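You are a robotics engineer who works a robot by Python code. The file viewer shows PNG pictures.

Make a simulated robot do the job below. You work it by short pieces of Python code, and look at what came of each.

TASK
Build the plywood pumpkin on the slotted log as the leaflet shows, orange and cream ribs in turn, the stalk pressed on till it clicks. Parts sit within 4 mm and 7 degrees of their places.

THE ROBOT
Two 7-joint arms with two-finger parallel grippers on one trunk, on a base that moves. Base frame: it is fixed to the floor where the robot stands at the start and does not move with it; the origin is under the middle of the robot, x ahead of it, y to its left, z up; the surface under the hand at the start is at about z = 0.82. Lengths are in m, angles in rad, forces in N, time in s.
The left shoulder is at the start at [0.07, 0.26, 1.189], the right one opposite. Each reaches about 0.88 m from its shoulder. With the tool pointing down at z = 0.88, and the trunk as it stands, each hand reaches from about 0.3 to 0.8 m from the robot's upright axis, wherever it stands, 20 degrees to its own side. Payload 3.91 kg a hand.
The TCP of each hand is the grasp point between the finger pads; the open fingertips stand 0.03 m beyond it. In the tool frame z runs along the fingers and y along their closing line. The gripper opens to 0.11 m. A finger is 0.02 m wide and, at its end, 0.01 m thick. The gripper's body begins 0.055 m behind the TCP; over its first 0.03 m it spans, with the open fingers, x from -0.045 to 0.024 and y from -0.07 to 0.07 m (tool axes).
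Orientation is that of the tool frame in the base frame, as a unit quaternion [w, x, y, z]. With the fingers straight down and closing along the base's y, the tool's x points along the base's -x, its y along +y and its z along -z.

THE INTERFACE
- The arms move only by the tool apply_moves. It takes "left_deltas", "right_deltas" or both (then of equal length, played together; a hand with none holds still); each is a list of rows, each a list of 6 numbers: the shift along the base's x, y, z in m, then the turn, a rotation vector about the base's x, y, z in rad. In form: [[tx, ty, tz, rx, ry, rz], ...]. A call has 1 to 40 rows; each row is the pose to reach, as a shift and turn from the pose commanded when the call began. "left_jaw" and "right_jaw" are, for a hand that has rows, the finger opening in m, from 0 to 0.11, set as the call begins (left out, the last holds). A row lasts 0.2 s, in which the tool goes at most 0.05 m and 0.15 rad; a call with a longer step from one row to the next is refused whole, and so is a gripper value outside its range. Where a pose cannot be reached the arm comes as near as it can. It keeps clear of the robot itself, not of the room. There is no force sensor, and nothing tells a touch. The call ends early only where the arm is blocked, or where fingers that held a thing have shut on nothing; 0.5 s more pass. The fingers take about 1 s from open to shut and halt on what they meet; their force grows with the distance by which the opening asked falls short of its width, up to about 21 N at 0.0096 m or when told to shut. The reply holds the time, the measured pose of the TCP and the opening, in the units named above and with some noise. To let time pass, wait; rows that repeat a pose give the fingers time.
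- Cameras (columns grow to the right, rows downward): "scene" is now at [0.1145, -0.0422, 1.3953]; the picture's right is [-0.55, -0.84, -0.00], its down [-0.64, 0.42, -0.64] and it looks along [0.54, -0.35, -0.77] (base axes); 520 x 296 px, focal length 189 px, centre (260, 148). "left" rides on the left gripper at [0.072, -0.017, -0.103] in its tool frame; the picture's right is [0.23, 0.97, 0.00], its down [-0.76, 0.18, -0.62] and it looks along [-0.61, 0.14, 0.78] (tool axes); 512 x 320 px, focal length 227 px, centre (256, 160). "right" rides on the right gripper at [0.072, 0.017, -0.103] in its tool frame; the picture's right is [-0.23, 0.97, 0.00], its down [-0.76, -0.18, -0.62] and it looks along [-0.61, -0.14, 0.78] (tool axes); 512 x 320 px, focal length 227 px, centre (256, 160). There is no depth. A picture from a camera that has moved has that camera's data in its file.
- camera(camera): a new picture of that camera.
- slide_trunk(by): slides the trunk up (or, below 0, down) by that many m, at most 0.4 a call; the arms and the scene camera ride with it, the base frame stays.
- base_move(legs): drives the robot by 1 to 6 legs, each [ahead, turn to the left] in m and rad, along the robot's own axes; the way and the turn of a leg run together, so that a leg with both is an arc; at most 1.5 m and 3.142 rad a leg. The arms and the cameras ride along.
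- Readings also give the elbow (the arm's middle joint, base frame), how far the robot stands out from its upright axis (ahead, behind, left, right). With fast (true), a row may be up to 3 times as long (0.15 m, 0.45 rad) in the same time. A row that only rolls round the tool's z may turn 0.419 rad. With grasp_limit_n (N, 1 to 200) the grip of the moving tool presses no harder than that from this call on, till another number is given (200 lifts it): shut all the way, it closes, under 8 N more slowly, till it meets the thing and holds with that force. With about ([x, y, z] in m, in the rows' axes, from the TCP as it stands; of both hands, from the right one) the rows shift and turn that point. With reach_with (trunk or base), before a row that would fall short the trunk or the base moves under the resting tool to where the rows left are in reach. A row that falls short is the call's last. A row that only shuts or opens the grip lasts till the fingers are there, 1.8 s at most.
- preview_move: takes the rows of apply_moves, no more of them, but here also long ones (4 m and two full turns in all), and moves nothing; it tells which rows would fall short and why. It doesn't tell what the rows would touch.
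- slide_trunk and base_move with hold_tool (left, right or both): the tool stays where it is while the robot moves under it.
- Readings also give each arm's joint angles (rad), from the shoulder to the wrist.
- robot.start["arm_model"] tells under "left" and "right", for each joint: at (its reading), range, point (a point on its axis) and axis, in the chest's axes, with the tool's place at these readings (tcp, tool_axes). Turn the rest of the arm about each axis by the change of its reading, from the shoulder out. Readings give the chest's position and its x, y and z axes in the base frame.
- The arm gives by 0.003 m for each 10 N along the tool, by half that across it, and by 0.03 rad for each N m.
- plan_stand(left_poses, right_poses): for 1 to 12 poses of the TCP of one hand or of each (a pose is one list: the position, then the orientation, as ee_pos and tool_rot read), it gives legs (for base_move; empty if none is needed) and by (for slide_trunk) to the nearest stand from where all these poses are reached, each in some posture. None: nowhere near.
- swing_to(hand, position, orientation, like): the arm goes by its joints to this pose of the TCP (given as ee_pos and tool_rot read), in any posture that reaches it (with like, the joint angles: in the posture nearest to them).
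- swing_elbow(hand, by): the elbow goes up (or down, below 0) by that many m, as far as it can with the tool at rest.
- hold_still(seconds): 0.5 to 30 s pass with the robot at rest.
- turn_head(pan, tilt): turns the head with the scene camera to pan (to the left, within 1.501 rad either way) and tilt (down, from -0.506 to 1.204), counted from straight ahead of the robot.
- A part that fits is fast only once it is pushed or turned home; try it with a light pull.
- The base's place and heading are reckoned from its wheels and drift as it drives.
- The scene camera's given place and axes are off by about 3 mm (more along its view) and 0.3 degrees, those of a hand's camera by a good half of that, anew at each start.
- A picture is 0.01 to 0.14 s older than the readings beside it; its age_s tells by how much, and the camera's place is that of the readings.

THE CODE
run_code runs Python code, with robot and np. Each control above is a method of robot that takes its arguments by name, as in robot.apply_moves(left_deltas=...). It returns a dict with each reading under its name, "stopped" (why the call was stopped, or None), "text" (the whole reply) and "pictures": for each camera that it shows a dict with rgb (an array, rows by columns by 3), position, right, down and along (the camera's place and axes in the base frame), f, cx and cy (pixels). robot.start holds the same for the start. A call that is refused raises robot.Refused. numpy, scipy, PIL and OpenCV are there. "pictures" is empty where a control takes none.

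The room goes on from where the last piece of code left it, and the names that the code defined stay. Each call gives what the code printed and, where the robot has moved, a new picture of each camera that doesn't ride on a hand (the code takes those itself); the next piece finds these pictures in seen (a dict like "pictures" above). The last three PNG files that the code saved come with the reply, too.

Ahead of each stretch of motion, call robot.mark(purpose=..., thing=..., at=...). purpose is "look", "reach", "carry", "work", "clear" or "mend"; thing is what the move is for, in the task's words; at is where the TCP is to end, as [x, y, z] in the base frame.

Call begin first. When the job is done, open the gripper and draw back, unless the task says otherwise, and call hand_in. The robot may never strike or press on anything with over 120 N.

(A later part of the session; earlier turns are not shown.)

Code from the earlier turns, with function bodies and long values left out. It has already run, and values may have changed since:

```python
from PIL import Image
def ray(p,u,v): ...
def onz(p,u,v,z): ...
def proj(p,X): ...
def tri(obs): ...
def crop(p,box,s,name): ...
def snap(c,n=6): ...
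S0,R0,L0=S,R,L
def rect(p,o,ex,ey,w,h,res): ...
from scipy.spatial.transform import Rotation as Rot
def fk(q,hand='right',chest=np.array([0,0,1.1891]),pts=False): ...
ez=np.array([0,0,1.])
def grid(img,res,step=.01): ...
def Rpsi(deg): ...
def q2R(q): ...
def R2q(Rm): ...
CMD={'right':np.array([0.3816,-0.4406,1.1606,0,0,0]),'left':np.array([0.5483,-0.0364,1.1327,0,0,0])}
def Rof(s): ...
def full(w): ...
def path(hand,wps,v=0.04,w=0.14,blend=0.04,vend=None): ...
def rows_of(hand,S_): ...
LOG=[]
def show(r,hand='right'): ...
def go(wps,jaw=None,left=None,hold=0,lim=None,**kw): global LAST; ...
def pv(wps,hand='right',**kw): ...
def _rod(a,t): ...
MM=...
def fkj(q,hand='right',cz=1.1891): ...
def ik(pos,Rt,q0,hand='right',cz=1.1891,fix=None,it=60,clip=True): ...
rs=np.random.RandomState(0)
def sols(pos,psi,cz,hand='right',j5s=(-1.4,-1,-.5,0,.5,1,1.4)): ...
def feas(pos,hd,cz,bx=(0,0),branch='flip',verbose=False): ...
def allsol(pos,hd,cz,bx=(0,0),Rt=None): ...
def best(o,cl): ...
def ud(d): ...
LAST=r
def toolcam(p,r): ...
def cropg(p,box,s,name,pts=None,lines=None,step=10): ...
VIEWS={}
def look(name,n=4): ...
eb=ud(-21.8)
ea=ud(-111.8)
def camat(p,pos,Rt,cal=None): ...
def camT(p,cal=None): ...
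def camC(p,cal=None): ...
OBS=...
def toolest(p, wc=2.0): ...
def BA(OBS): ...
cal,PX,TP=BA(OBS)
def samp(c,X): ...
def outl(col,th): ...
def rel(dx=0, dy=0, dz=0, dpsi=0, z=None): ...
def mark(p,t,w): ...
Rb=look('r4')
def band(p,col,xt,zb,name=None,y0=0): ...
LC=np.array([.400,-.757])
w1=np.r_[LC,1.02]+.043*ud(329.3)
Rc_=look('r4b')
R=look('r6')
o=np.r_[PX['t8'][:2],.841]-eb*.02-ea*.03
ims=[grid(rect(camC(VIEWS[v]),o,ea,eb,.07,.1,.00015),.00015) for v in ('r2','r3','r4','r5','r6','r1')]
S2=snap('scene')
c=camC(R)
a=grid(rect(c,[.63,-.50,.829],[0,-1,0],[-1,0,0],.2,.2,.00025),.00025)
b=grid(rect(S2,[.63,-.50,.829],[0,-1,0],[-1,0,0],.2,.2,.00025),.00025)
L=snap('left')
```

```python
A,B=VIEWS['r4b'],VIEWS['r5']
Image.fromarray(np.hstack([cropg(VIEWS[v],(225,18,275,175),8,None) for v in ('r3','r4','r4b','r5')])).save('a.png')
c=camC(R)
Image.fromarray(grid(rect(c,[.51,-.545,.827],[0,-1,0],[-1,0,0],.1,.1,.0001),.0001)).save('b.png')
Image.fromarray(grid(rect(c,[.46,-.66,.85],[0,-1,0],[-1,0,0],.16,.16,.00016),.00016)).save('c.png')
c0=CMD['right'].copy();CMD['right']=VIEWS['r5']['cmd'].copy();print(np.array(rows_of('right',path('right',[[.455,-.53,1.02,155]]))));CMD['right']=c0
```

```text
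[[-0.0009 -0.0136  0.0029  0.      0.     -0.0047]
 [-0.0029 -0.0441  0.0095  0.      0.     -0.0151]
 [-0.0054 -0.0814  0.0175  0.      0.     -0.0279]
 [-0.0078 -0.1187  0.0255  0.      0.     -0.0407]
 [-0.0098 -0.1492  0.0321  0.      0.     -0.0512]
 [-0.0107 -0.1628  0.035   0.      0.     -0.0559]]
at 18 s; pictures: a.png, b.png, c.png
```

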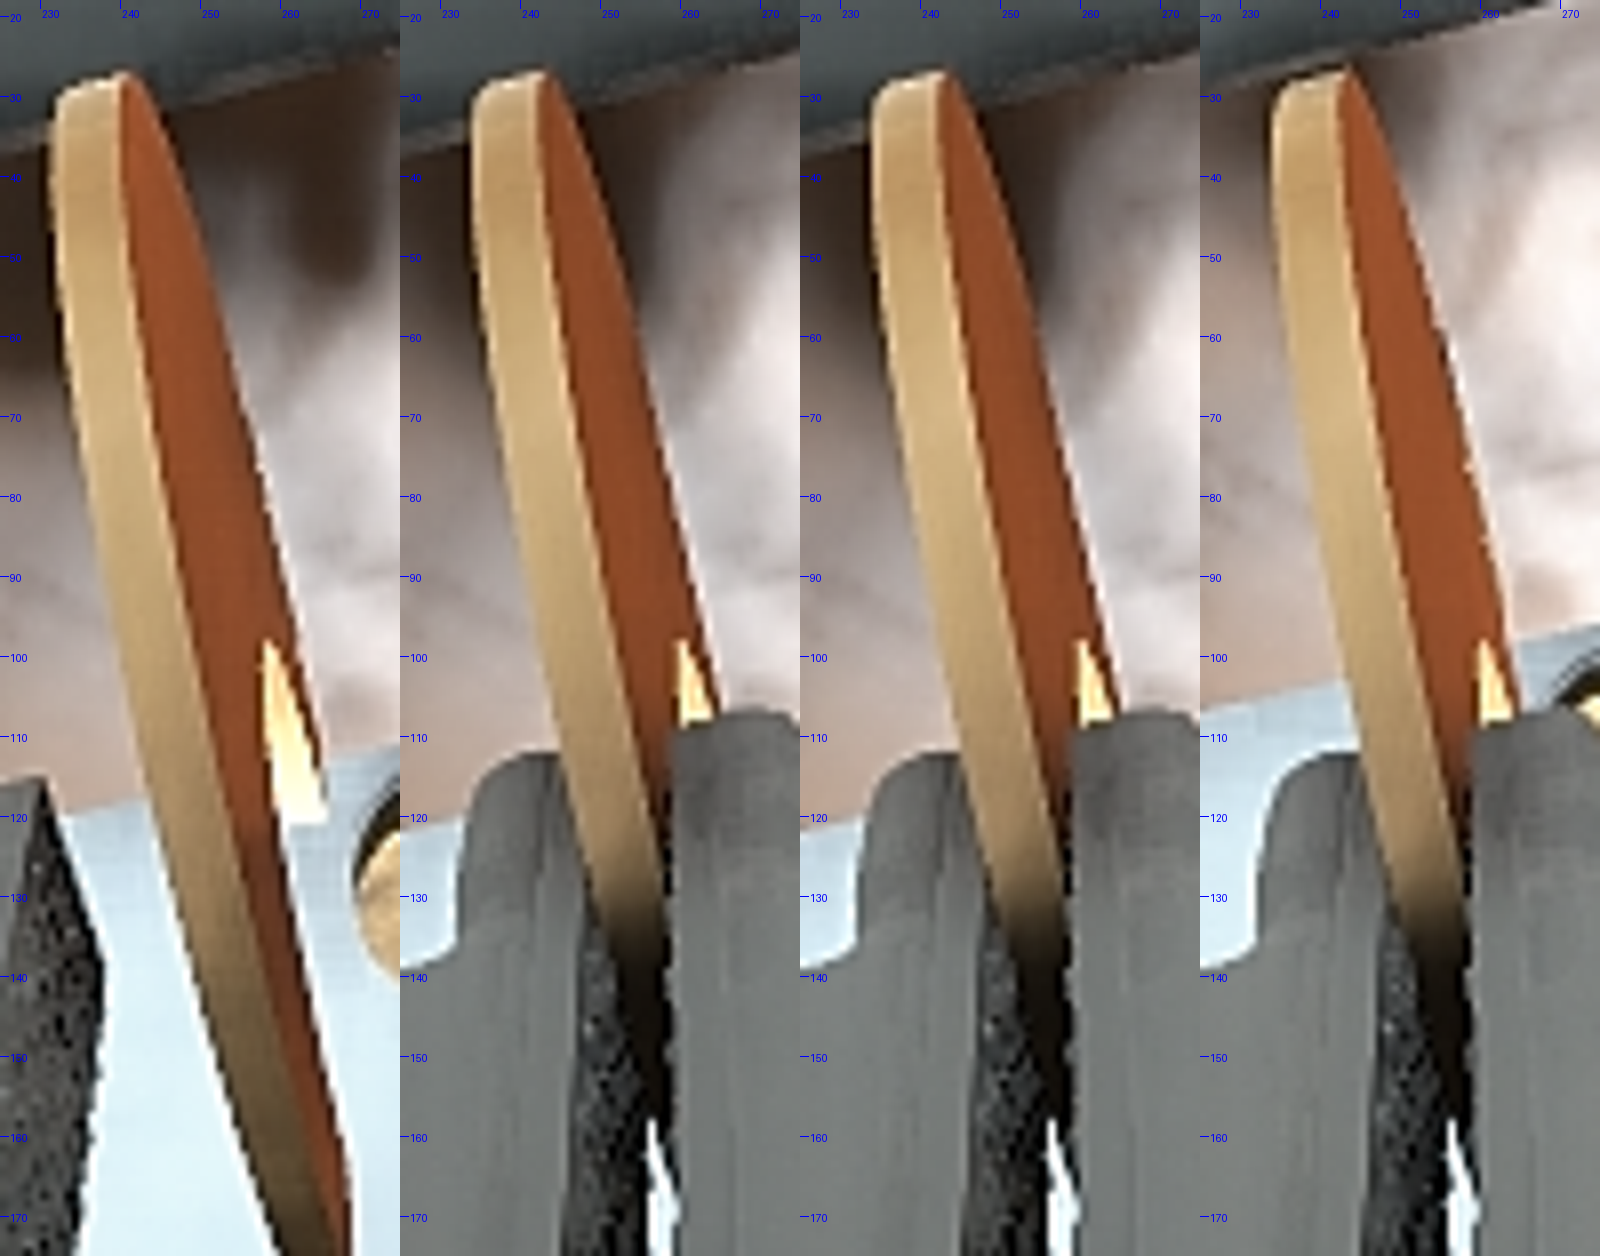

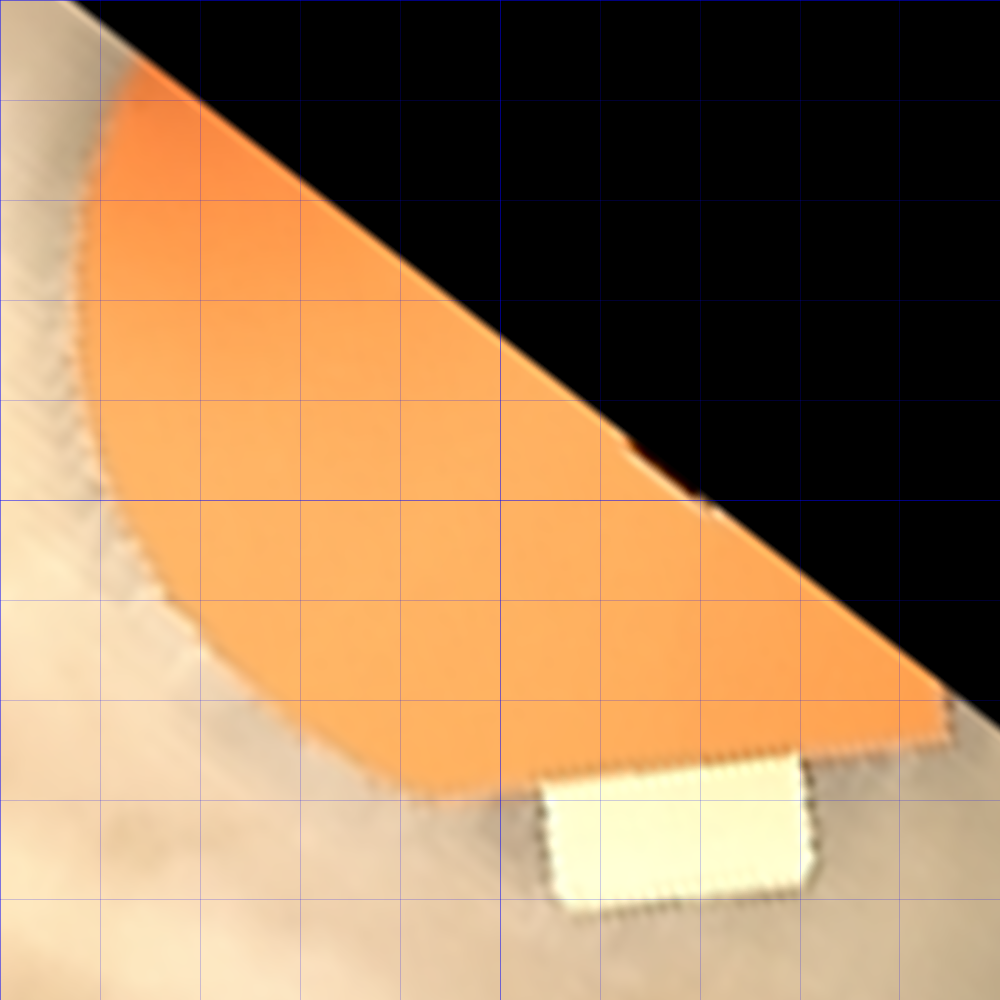

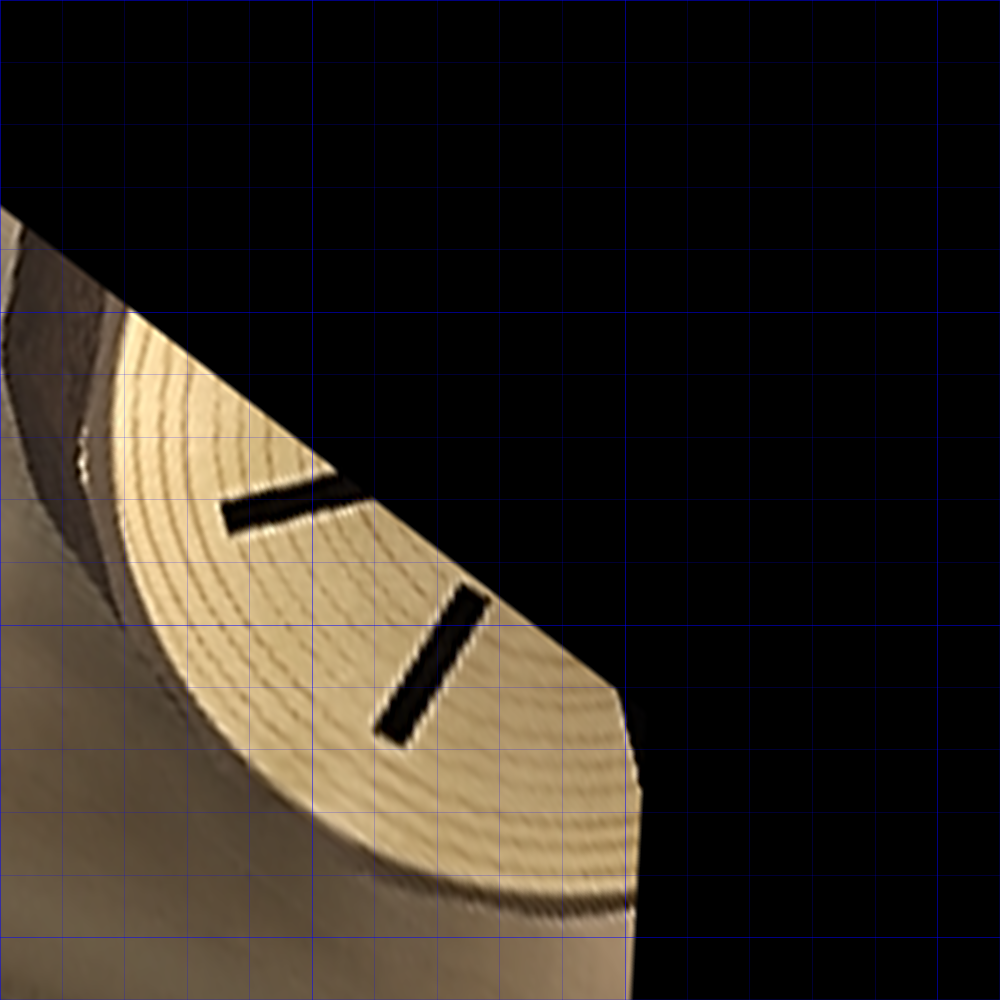

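```python
def segd(a,b,c,d):
    t=np.linspace(0,1,25)[:,None];A=a+(b-a)*t;B=c+(d-c)*t
    return np.linalg.norm(A[:,None]-B[None],axis=2).min()
HD=.0757;RZ=Rot.from_euler('z',-HD).as_matrix()
TLc=np.array([.335,-.4326,1.084]);TRc=np.array([.165,-.812,1.084])
def gsol(pos,Rt,cz,hand='right',n=8,j5s=np.arange(-1.4,1.41,.35)):
    rg=MM[hand]['rng'];out=[]
    for j5 in j5s:
        found=[]
        for k in range(n):
            q0=rs.uniform(rg[:,0],rg[:,1]);q0[4]=j5;q0[:3]=[rs.uniform(.3,2.3),rs.uniform(0,1.2),rs.uniform(-2.4,-.3)]
            q,J=ik(RZ@np.array(pos),RZ@Rt,q0,hand,cz,fix=4,it=40)
            if q is None:continue
            q[6]=(q[6]+np.pi)%(2*np.pi)-np.pi
            if not any(np.abs(q-f).max()<.05 for f in found):found.append(q);out.append((q,J@RZ))
    return out
def Rzx(z,x):z=np.array(z,float);x=np.array(x,float);return np.array([x,np.cross(z,x),z]).T
for d in (-165.7,-120.7,-75.7):
    pos=np.r_[LC,.902]+.073*ud(d+90)-.028*ud(d)
    for cz in (1.15,1.27,1.38):
        print(d,cz)
        for q,J in gsol(pos,Rzx(ud(d),ez),cz):
            if q[1]<1.57 and q[2]<.5:print('  ',np.round(q,2),np.round(J[3],2),np.round(J[4],2),'clr',round(segd(J[1],J[3],TLc,TRc),3),round(segd(J[3],J[4],TLc,TRc),3))
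```

```text
-165.7 1.15
-165.7 1.27
-165.7 1.38
-120.7 1.15
   [ 1.04  0.87 -0.97  0.48 -1.05 -1.89 -0.28] [ 0.35 -0.51  1.03] [ 0.54 -0.62  0.97] clr 0.037 0.067
   [ 0.9   0.95 -0.89  0.75 -0.7  -1.97 -0.62] [ 0.31 -0.53  1.02] [ 0.52 -0.61  0.96] clr 0.056 0.07
   [ 0.86  1.   -0.99  0.85 -0.35 -1.97 -0.91] [ 0.3  -0.54  1.01] [ 0.51 -0.6   0.95] clr 0.061 0.07
   [ 0.87  1.02 -1.14  0.88  0.   -1.97 -1.18] [ 0.29 -0.55  1.02] [ 0.5  -0.6   0.93] clr 0.06 0.068
   [ 0.9   1.01 -1.31  0.85  0.35 -1.97 -1.45] [ 0.3  -0.54  1.02] [ 0.5  -0.6   0.91] clr 0.059 0.069
   [ 0.94  0.96 -1.47  0.75  0.7  -1.97 -1.73] [ 0.31 -0.53  1.01] [ 0.5  -0.6   0.89] clr 0.062 0.076
   [ 0.92  0.84 -1.49  0.48  1.05 -1.89 -2.07] [ 0.33 -0.5   0.99] [ 0.51 -0.59  0.87] clr 0.078 0.101
-120.7 1.27
-120.7 1.38
-75.7 1.15
   [ 0.39  1.21 -0.58  1.6  -1.4  -1.91 -0.01] [ 0.2  -0.59  1.02] [ 0.42 -0.55  0.98] clr 0.088 0.076
   [ 0.52  1.3  -0.88  1.66 -1.05 -1.84 -0.19] [ 0.19 -0.61  1.05] [ 0.41 -0.55  0.98] clr 0.065 0.051
   [ 0.76  1.37 -1.26  1.71 -0.7  -1.8  -0.39] [ 0.2  -0.61  1.08] [ 0.39 -0.55  0.97] clr 0.055 0.034
   [ 1.12  1.4  -1.76  1.73 -0.35 -1.78 -0.59] [ 0.2  -0.61  1.1 ] [ 0.38 -0.55  0.97] clr 0.052 0.021
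   [ 0.17  0.36  0.37  1.67  1.05 -0.44  2.95] [ 0.19 -0.39  0.81] [ 0.41 -0.46  0.87] clr 0.247 0.226
   [ 0.1   0.65 -0.02  1.6   1.4  -0.66  3.13] [ 0.17 -0.48  0.85] [ 0.4  -0.47  0.85] clr 0.229 0.23
-75.7 1.27
   [ 0.84  1.02 -1.55  1.17 -1.4  -1.7   0.53] [ 0.28 -0.55  1.12] [ 0.46 -0.53  0.97] clr 0.037 0.024
   [ 0.83  1.09 -1.56  1.29 -1.05 -1.71  0.2 ] [ 0.26 -0.56  1.13] [ 0.43 -0.53  0.98] clr 0.052 0.025
   [ 0.86  1.14 -1.66  1.36 -0.7  -1.71 -0.08] [ 0.25 -0.57  1.15] [ 0.41 -0.54  0.98] clr 0.064 0.025
   [ 0.9   1.16 -1.8   1.41 -0.35 -1.7  -0.34] [ 0.25 -0.58  1.15] [ 0.39 -0.54  0.97] clr 0.073 0.023
   [ 0.95  1.17 -1.94  1.42  0.   -1.7  -0.6 ] [ 0.25 -0.58  1.16] [ 0.38 -0.55  0.97] clr 0.077 0.02
   [ 0.98  1.15 -2.07  1.41  0.35 -1.7  -0.85] [ 0.25 -0.58  1.16] [ 0.36 -0.55  0.95] clr 0.076 0.016
   [ 0.13  0.36  0.25  1.29  1.05 -0.25 -2.94] [ 0.17 -0.39  0.93] [ 0.39 -0.46  0.88] clr 0.211 0.186
   [ 0.93  1.08 -2.2   1.29  1.05 -1.71 -1.39] [ 0.26 -0.56  1.13] [ 0.35 -0.56  0.92] clr 0.053 0.006
   [ 0.13  0.68 -0.38  1.17  1.4  -0.68 -2.61] [ 0.17 -0.48  0.97] [ 0.38 -0.48  0.86] clr 0.167 0.162
   [ 0.84  1.02 -2.15  1.17  1.4  -1.7  -1.72] [ 0.27 -0.55  1.11] [ 0.35 -0.56  0.89] clr 0.031 0.009
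-75.7 1.38
   [ 0.84  0.65 -2.21  0.63 -1.05 -1.18  0.63] [ 0.33 -0.44  1.15] [ 0.45 -0.49  0.96] clr 0.071 0.039
   [ 0.79  0.81 -1.91  0.83 -0.7  -1.44  0.17] [ 0.3  -0.49  1.17] [ 0.43 -0.51  0.98] clr 0.089 0.042
   [ 0.68  0.9  -1.82  0.95  0.   -1.52 -0.48] [ 0.27 -0.52  1.17] [ 0.38 -0.53  0.97] clr 0.095 0.021
   [ 0.62  0.89 -1.79  0.92  0.35 -1.51 -0.8 ] [ 0.26 -0.52  1.16] [ 0.36 -0.54  0.96] clr 0.088 0.005
   [ 0.53  0.85 -1.68  0.83  0.7  -1.44 -1.14] [ 0.24 -0.51  1.14] [ 0.35 -0.54  0.93] clr 0.079 0.022
   [ 0.3   0.35  0.17  0.63  1.05  0.04 -2.51] [ 0.23 -0.38  1.05] [ 0.4  -0.45  0.9 ] clr 0.121 0.099
   [ 0.38  0.72 -1.31  0.63  1.05 -1.18 -1.59] [ 0.23 -0.47  1.1 ] [ 0.34 -0.52  0.9 ] clr 0.086 0.063
at 18 s; pictures: none, as the robot has not moved
```

```python
w=[.4816,-.5761,.92,186.8]
r=pv([w,[.4816,-.5761,.851,186.8]])
for x in allsol([.4816,-.5761,.851],.075,1.379):
    if x[0]=='n-' and x[1]>0:print(np.round(x[2],2),np.round(x[3][3],2),round(segd(x[3][1],x[3][3],TLc,TRc),3),round(segd(x[3][3],x[3][4],TLc,TRc),3))
mark('mend','orange rib',[.4816,-.5761,.852])
go([w],jaw=.068)
R=look('r7');Image.fromarray(R['rgb']).resize((1536,960),Image.LANCZOS).save('a.png')
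Image.fromarray(grid(rect(camC(R),[.56,-.545,.827],[0,-1,0],[-1,0,0],.11,.15,.0001),.0001)).save('b.png')
```

```text
8 every row is in reach
[ 1.35  0.95 -2.48  1.12 -0.5   0.27  2.04] [ 0.33 -0.53  1.3 ] 0.224 0.162
[ 1.29  0.98 -2.32  1.1  -0.6   0.24  1.96] [ 0.33 -0.54  1.3 ] 0.214 0.16
[ 1.21  1.01 -2.14  1.08 -0.7   0.19  1.87] [ 0.32 -0.54  1.29] 0.203 0.157
[ 1.12  1.03 -1.93  1.05 -0.8   0.14  1.77] [ 0.31 -0.55  1.27] 0.191 0.152
[ 1.02  1.04 -1.71  1.02 -0.9   0.07  1.67] [ 0.3  -0.55  1.26] 0.177 0.146
[ 0.9   1.03 -1.45  0.98 -1.   -0.02  1.57] [ 0.29 -0.55  1.24] 0.161 0.136
[ 0.77  1.01 -1.16  0.94 -1.1  -0.14  1.45] [ 0.28 -0.55  1.23] 0.143 0.123
[ 0.64  0.97 -0.82  0.88 -1.2  -0.31  1.31] [ 0.27 -0.54  1.2 ] 0.122 0.104
[ 0.51  0.88 -0.37  0.82 -1.3  -0.59  1.12] [ 0.26 -0.53  1.17] 0.096 0.077
t 19.4 stop None cmd [  0.4816  -0.5761   0.92   186.8      0.       0.    ] err mm [-1.7 -1.4 -0.5] mrad [ 1.8  4.1 -0.6] jaw 0.0679 
  q [1.414, 1.124, -2.149, 1.269, -0.862, 0.133, -1.4] elbow [0.2964, -0.5688, 1.3315] chest [0.0003, 0.0005, 1.3791]
at 19 s; pictures: scene, a.png, b.png
```

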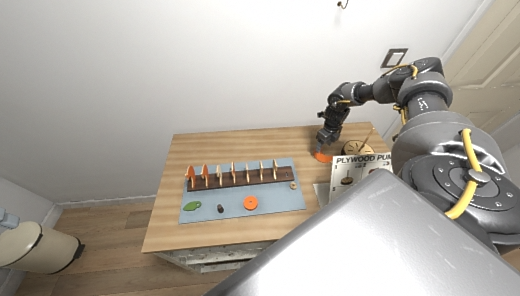

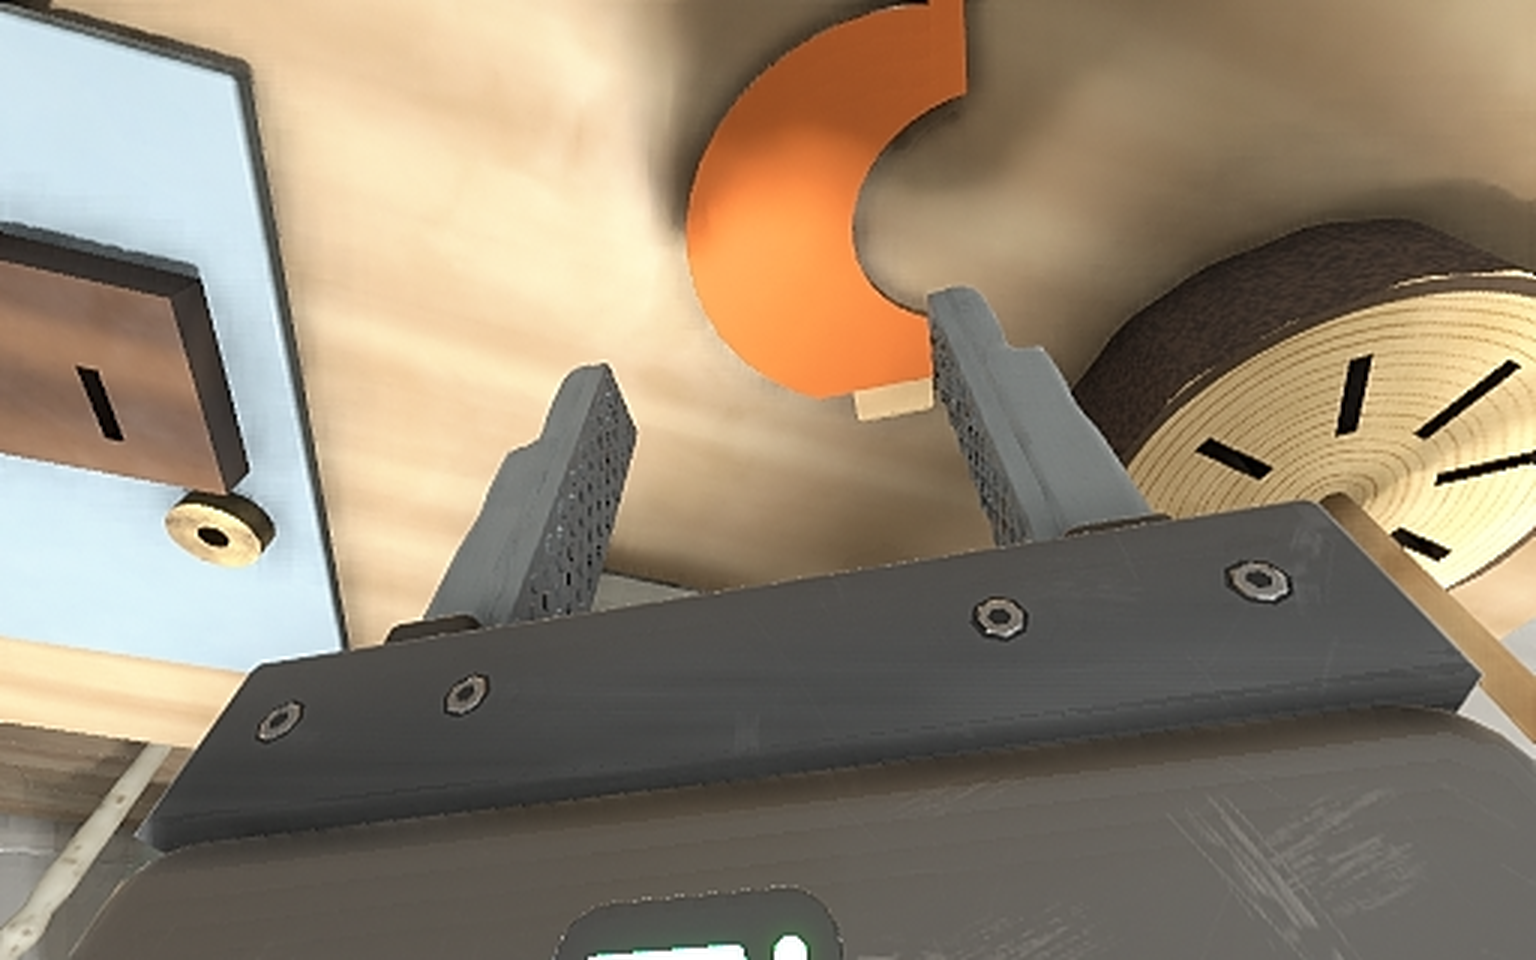

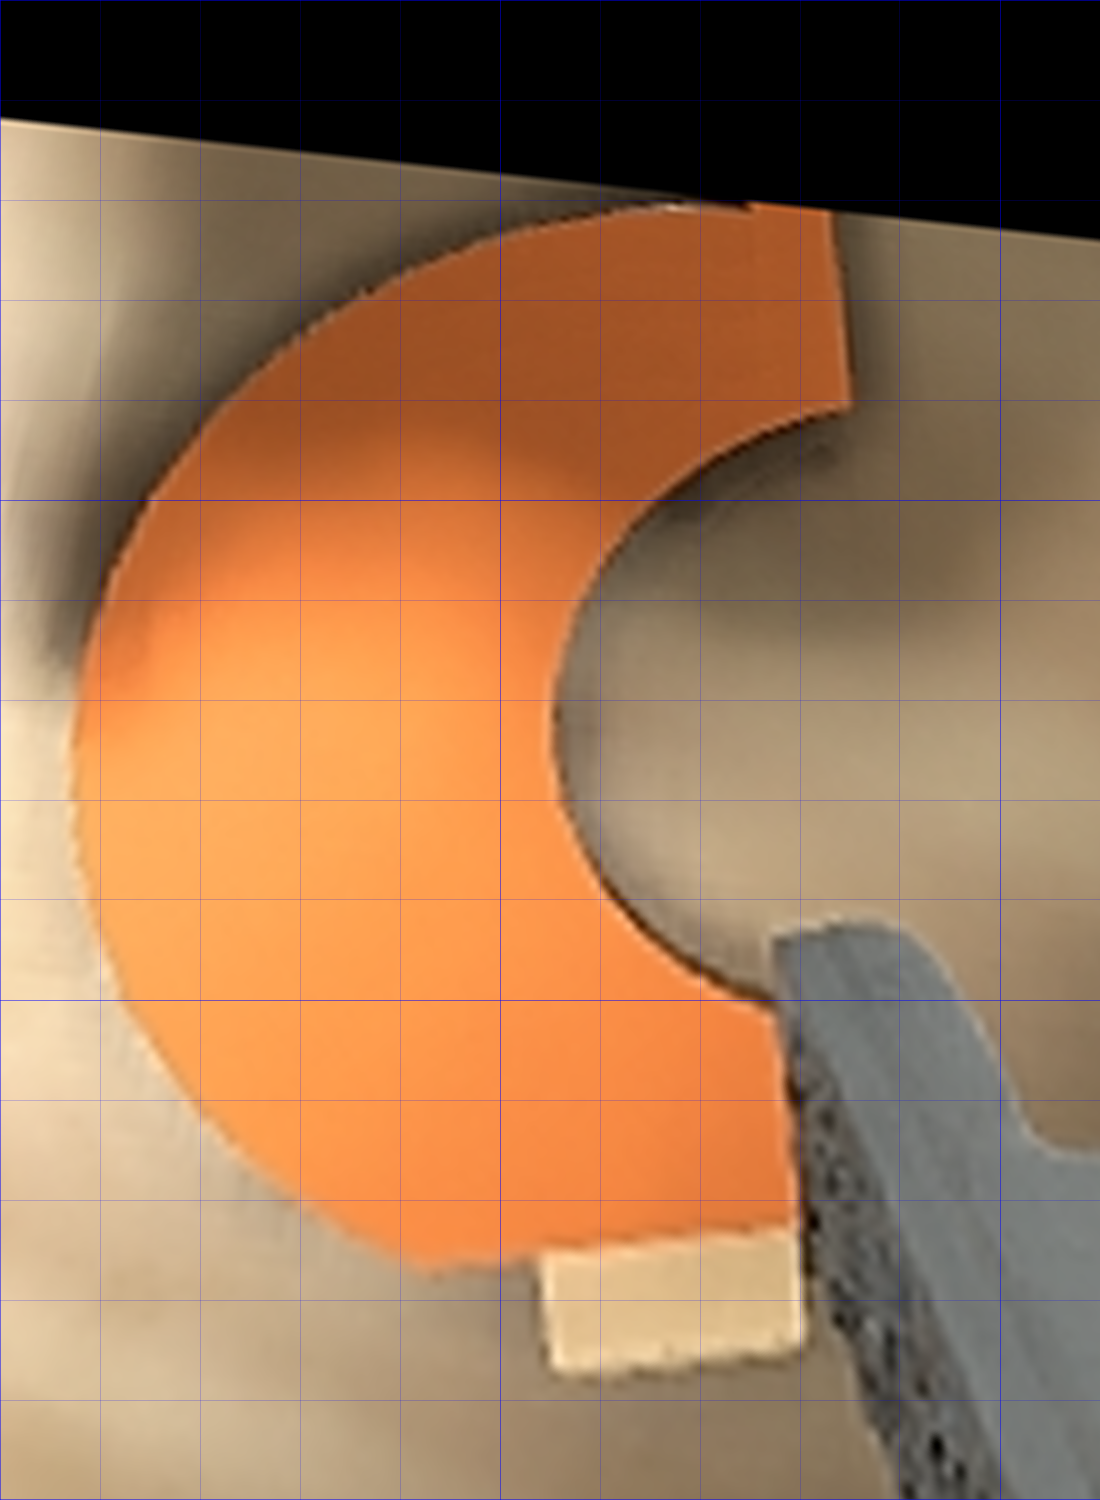

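```python
from scipy import ndimage as ndi
def blobs(p,box,thr=50):
    g=p['avg'].mean(2);m=np.zeros_like(g,bool);m[box[1]:box[3],box[0]:box[2]]=True
    lab,n=ndi.label((g<thr)&m,np.ones((3,3)));out=[]
    for i in range(1,n+1):
        k=lab==i
        if k.sum()<12 or k.sum()>400:continue
        kd=ndi.binary_dilation(k,iterations=1);ring=ndi.binary_dilation(k,iterations=4)&~ndi.binary_dilation(k,iterations=2)
        bg=np.median(g[ring]);w=np.clip((bg*.9-g)/(bg*.9-20),0,1)*kd;yy,xx=np.indices(g.shape)
        out.append((round((w*xx).sum()/w.sum()+.5,2),round((w*yy).sum()/w.sum()+.5,2),int(k.sum())))
    return out
for v,box,th in (('r7',(385,105,512,195),50),('r7',(10,110,90,190),35),('r6',(415,0,512,45),50),('r6',(150,115,200,165),35),('r0',(55,50,135,120),120)):
    for b in blobs(VIEWS[v],box,th):print(v,[float(x) for x in b],onz(camC(VIEWS[v]),b[0],b[1],.85 if box[0]not in(10,150) else .841))
Image.fromarray(np.vstack([np.hstack([cropg(VIEWS['r7'],(270,110,330,160),12,None),cropg(VIEWS['r6'],(300,0,360,50),12,None)]),np.hstack([cropg(VIEWS['r7'],(0,80,120,200),6,None),cropg(VIEWS['r6'],(130,85,210,165),9,None)])])).save('a.png')
```

```text
r7 [429.31, 106.24, 18.0] [ 0.459  -0.7156  0.85  ]
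r7 [427.17, 112.96, 23.0] [ 0.4529 -0.716   0.85  ]
r7 [451.24, 131.72, 166.0] [ 0.4315 -0.7437  0.85  ]
r7 [489.19, 133.27, 159.0] [ 0.4262 -0.7778  0.85  ]
r7 [411.36, 153.04, 132.0] [ 0.4109 -0.716   0.85  ]
r7 [495.3, 156.15, 110.0] [ 0.3982 -0.7971  0.85  ]
r7 [473.22, 181.54, 83.0] [ 0.3649 -0.7924  0.85  ]
r7 [410.82, 191.06, 17.0] [ 0.357  -0.7317  0.85  ]
r7 [419.77, 193.14, 27.0] [ 0.3525 -0.7425  0.85  ]
r7 [33.5, 134.49, 138.0] [ 0.4648 -0.3623  0.841 ]
r7 [77.3, 135.64, 18.0] [ 0.4591 -0.4027  0.841 ]
r7 [71.1, 179.02, 40.0] [ 0.4069 -0.3621  0.841 ]
r6 [441.28, 10.05, 134.0] [ 0.3798 -0.7069  0.85  ]
r6 [510.05, 4.2, 36.0] [ 0.343  -0.7616  0.85  ]
r6 [471.01, 17.23, 160.0] [ 0.3542 -0.7294  0.85  ]
r6 [162.74, 130.95, 55.0] [ 0.4625 -0.3635  0.841 ]
r6 [192.77, 157.42, 20.0] [ 0.4028 -0.3611  0.841 ]
r0 [57.22, 51.73, 14.0] [ 0.3258 -0.7742  0.85  ]
r0 [92.96, 66.85, 44.0] [ 0.361  -0.7316  0.85  ]
r0 [74.89, 68.47, 35.0] [ 0.3562 -0.7646  0.85  ]
r0 [112.07, 79.3, 41.0] [ 0.388  -0.7122  0.85  ]
r0 [70.03, 82.63, 34.0] [ 0.3758 -0.7912  0.85  ]
r0 [60.1, 95.91, 20.0] [ 0.3934 -0.8282  0.85  ]
r0 [95.64, 89.89, 12.0] [ 0.3984 -0.7543  0.85  ]
r0 [120.39, 96.69, 30.0] [ 0.4208 -0.717   0.85  ]
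r0 [113.93, 108.61, 22.0] [ 0.4398 -0.744   0.85  ]
r0 [97.97, 109.65, 31.0] [ 0.4346 -0.7763  0.85  ]
r0 [82.54, 115.77, 23.0] [ 0.4393 -0.8155  0.85  ]
r0 [132.04, 116.46, 15.0] [ 0.4634 -0.7187  0.85  ]
at 19 s; pictures: a.png
```

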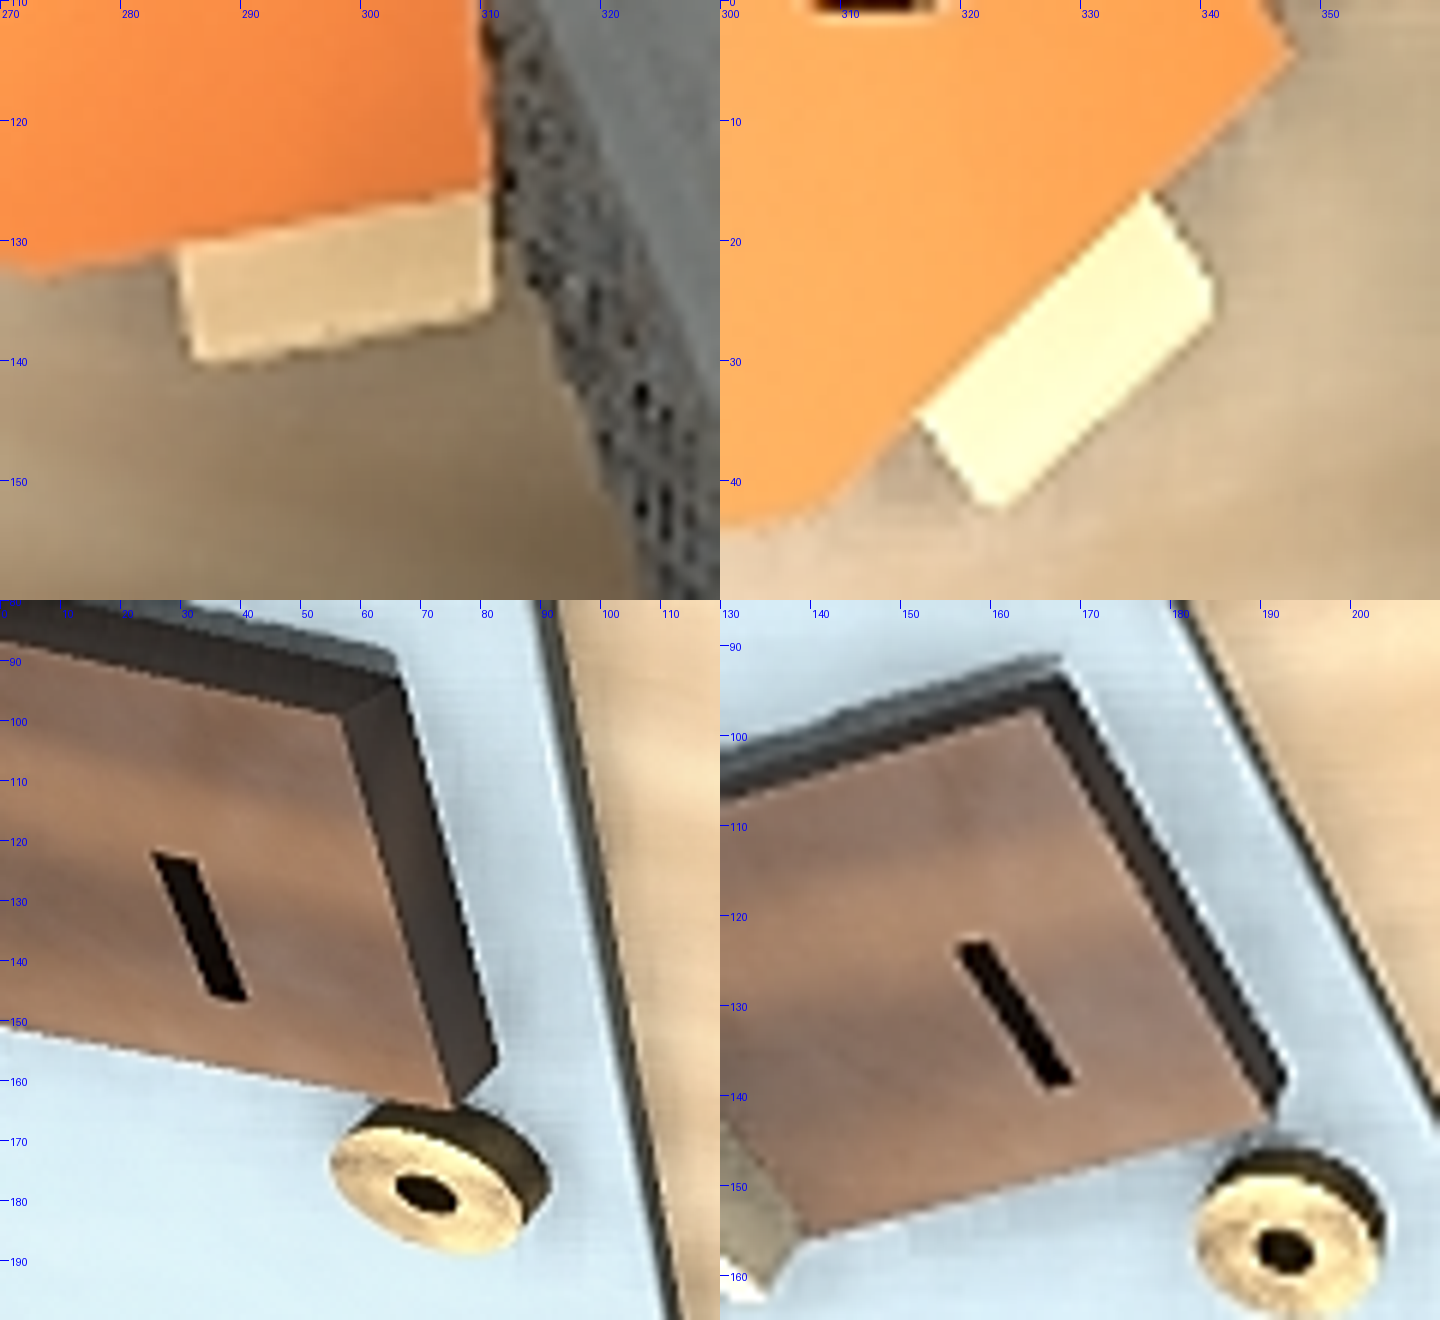

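```python
OBS['r7']=dict(s14=(451.24,131.9),s329=(489.1,133.4),s59=(411.36,153.04),s239=(473.5,181.5),rs8=(33.5,134.7),wash=(71.1,179.1),rBR=(56.7,99.3),rFR=(75.4,164.4),ta=(284.7,130.3),tb=(310,125.8),rBRb=(66.9,92.6),rFRb=(83.3,157))
OBS['r6']=dict(s149=(470.9,17.45),rs8=(162.8,131.05),wash=(192.77,157.42),rBR=(165.3,96.8),rFR=(191,143.2),ta=(316.2,34.1),tb=(335.6,15.7),rBRb=(168,92.7),rFRb=(193.2,138),cap=(111,206.7),t7=(96,213.3),t6=(55.3,222.3),stalk=(54.3,234))
OBS['r0'].update(s149=(92.96,66.85),s194=(74.89,68.47),s104=(112.07,79.3),s239=(70.03,82.63),s59=(120.39,96.69),s14=(113.93,108.61),s329=(97.97,109.65))
cal,PX,TP=BA(OBS)
for k,v in PX.items():print(k,v)
CAL=cal
print('log c',(PX['s149']+PX['s329'])/2,(PX['s59']+PX['s239'])/2)
print('rod top',tri([(camat(R0,*TP['r0']),85/3,405/3),(S2,373.8,128.2)]))
lc=(PX['s149']+PX['s329']+PX['s59']+PX['s239'])/4
for z in (1.0,1.005,1.01,1.015):print(z,proj(camat(R0,*TP['r0']),np.r_[lc[:2],z])*3,proj(S2,np.r_[lc[:2],z]))
cropg(camat(R0,*TP['r0']),(10,30,160,150),9,'a.png',pts=[np.r_[lc[:2],z] for z in (lc[2],1.0,1.01,1.02)])
```

```text
cost 18.145048084318155 mount [-0.2263 -0.5341  0.0083  2.1899 -1.0996 -1.0821] screw [ 0.0227 -0.0642  0.0462  0.0254]
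[[ 0.0057  0.8108 -0.2396  1.4632  0.5279  0.9677]
 [ 0.0983 -0.0138 -0.0018 -0.2532 -0.1039 -1.1149]
 [-0.8683 -0.0869 -0.5506  0.6275 -0.0765 -0.2556]
 [-0.2586 -0.239   0.2705  0.1754  0.5069  1.7746]
 [ 0.1896 -0.2063  0.4904 -0.2364 -0.9099 -0.8285]]
cap [ 0.4209 -0.1558  0.846 ]
foot [ 0.3674 -0.4497  0.8133]
lc [ 0.3347 -0.4318  1.0846]
leaf [0.5216 0.0423 0.8355]
mFL [0.4838 0.1252 0.8316]
rBR [ 0.494  -0.409   0.8425]
rBRb [ 0.4942 -0.4087  0.8288]
rFR [ 0.4244 -0.3811  0.8425]
rFRb [ 0.4242 -0.3808  0.8287]
rs8 [ 0.4635 -0.3645  0.8427]
s104 [ 0.486  -1.0668  0.341 ]
s14 [ 0.4369 -0.7363  0.8596]
s149 [ 0.3601 -0.7243  0.8597]
s194 [ 0.2943 -0.3211  1.3888]
s239 [ 0.3745 -0.7822  0.8602]
s329 [ 0.432  -0.7684  0.8597]
s59 [ 0.4181 -0.7095  0.8604]
stalk [ 0.4546 -0.0405  0.875 ]
t4 [ 0.5287 -0.1326  0.9582]
t5 [ 0.5067 -0.1885  0.9584]
t6 [ 0.4842 -0.2433  0.9572]
t7 [ 0.4624 -0.2996  0.9578]
t8 [ 0.4403 -0.3555  0.9581]
tFL [0.4498 0.2723 0.8224]
ta [ 0.432  -0.6     0.8249]
tb [ 0.4351 -0.6254  0.826 ]
wash [ 0.4028 -0.3597  0.8389]
log c [ 0.3961 -0.7463  0.8597] [ 0.3963 -0.7458  0.8603]
rod top (array([ 0.395 , -0.7457,  1.0144]), [array([ 0.68, -0.52]), array([ 0.13, -0.19])])
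1.0 [113.6814 388.497 ] [372.2453 130.189 ]
1.005 [105.1567 394.3732] [372.7708 129.3716]
1.01 [ 96.4072 400.4044] [373.3011 128.5465]
1.015 [ 87.4241 406.5966] [373.8365 127.7137]
at 19 s; pictures: a.png
```

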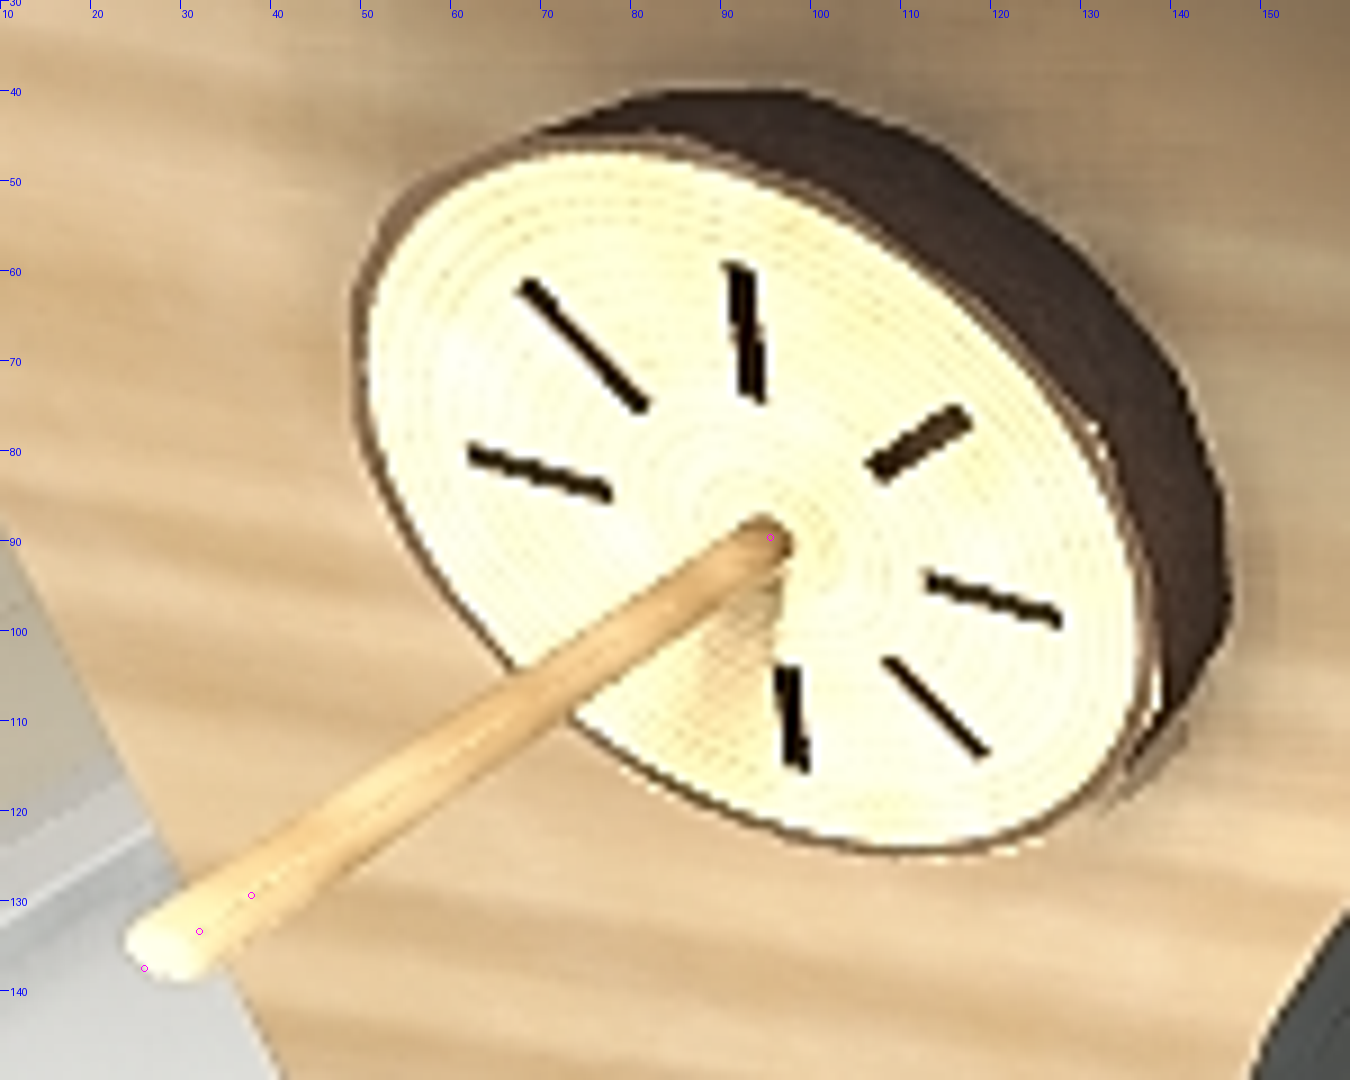

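```python
for k in ('s104','s194'):OBS['r0'].pop(k)
LC=np.array([.3962,-.746]);ZL=.860
c=camat(VIEWS['r7'],*TP['r7'])
ta,tb=onz(c,284.7,130.3,.827),onz(c,310,125.8,.827);print(ta,tb)
es=ud(96.5);eh=ud(6.5);g=(ta+tb)/2+es*(.0578-.028)+eh*.0515;print(g)
go([[g[0],g[1],.858,186.5]],v=.025)
R=look('r8');Image.fromarray(R['rgb']).resize((1536,960),Image.LANCZOS).save('a.png')
c8=camat(R,*toolest(R)[:2])
Image.fromarray(np.hstack([grid(rect(k,[.56,-.545,.827],[0,-1,0],[-1,0,0],.11,.15,.000125),.000125) for k in (c,c8)])).save('b.png')
```

```text
[ 0.4333 -0.6     0.827 ] [ 0.4358 -0.625   0.827 ]
[ 0.4823 -0.5771  0.827 ]
t 20.8 stop None cmd [  0.4823  -0.5771   0.858  186.5      0.       0.    ] err mm [-0.9  1.3  1.4] mrad [1.7 6.1 4.7] jaw 0.0679 
  q [1.237, 1.023, -2.136, 1.103, -0.724, 0.183, -1.396] elbow [0.3151, -0.5478, 1.2938] chest [0.0003, 0.0003, 1.3791]
at 21 s; pictures: scene, a.png, b.png
```

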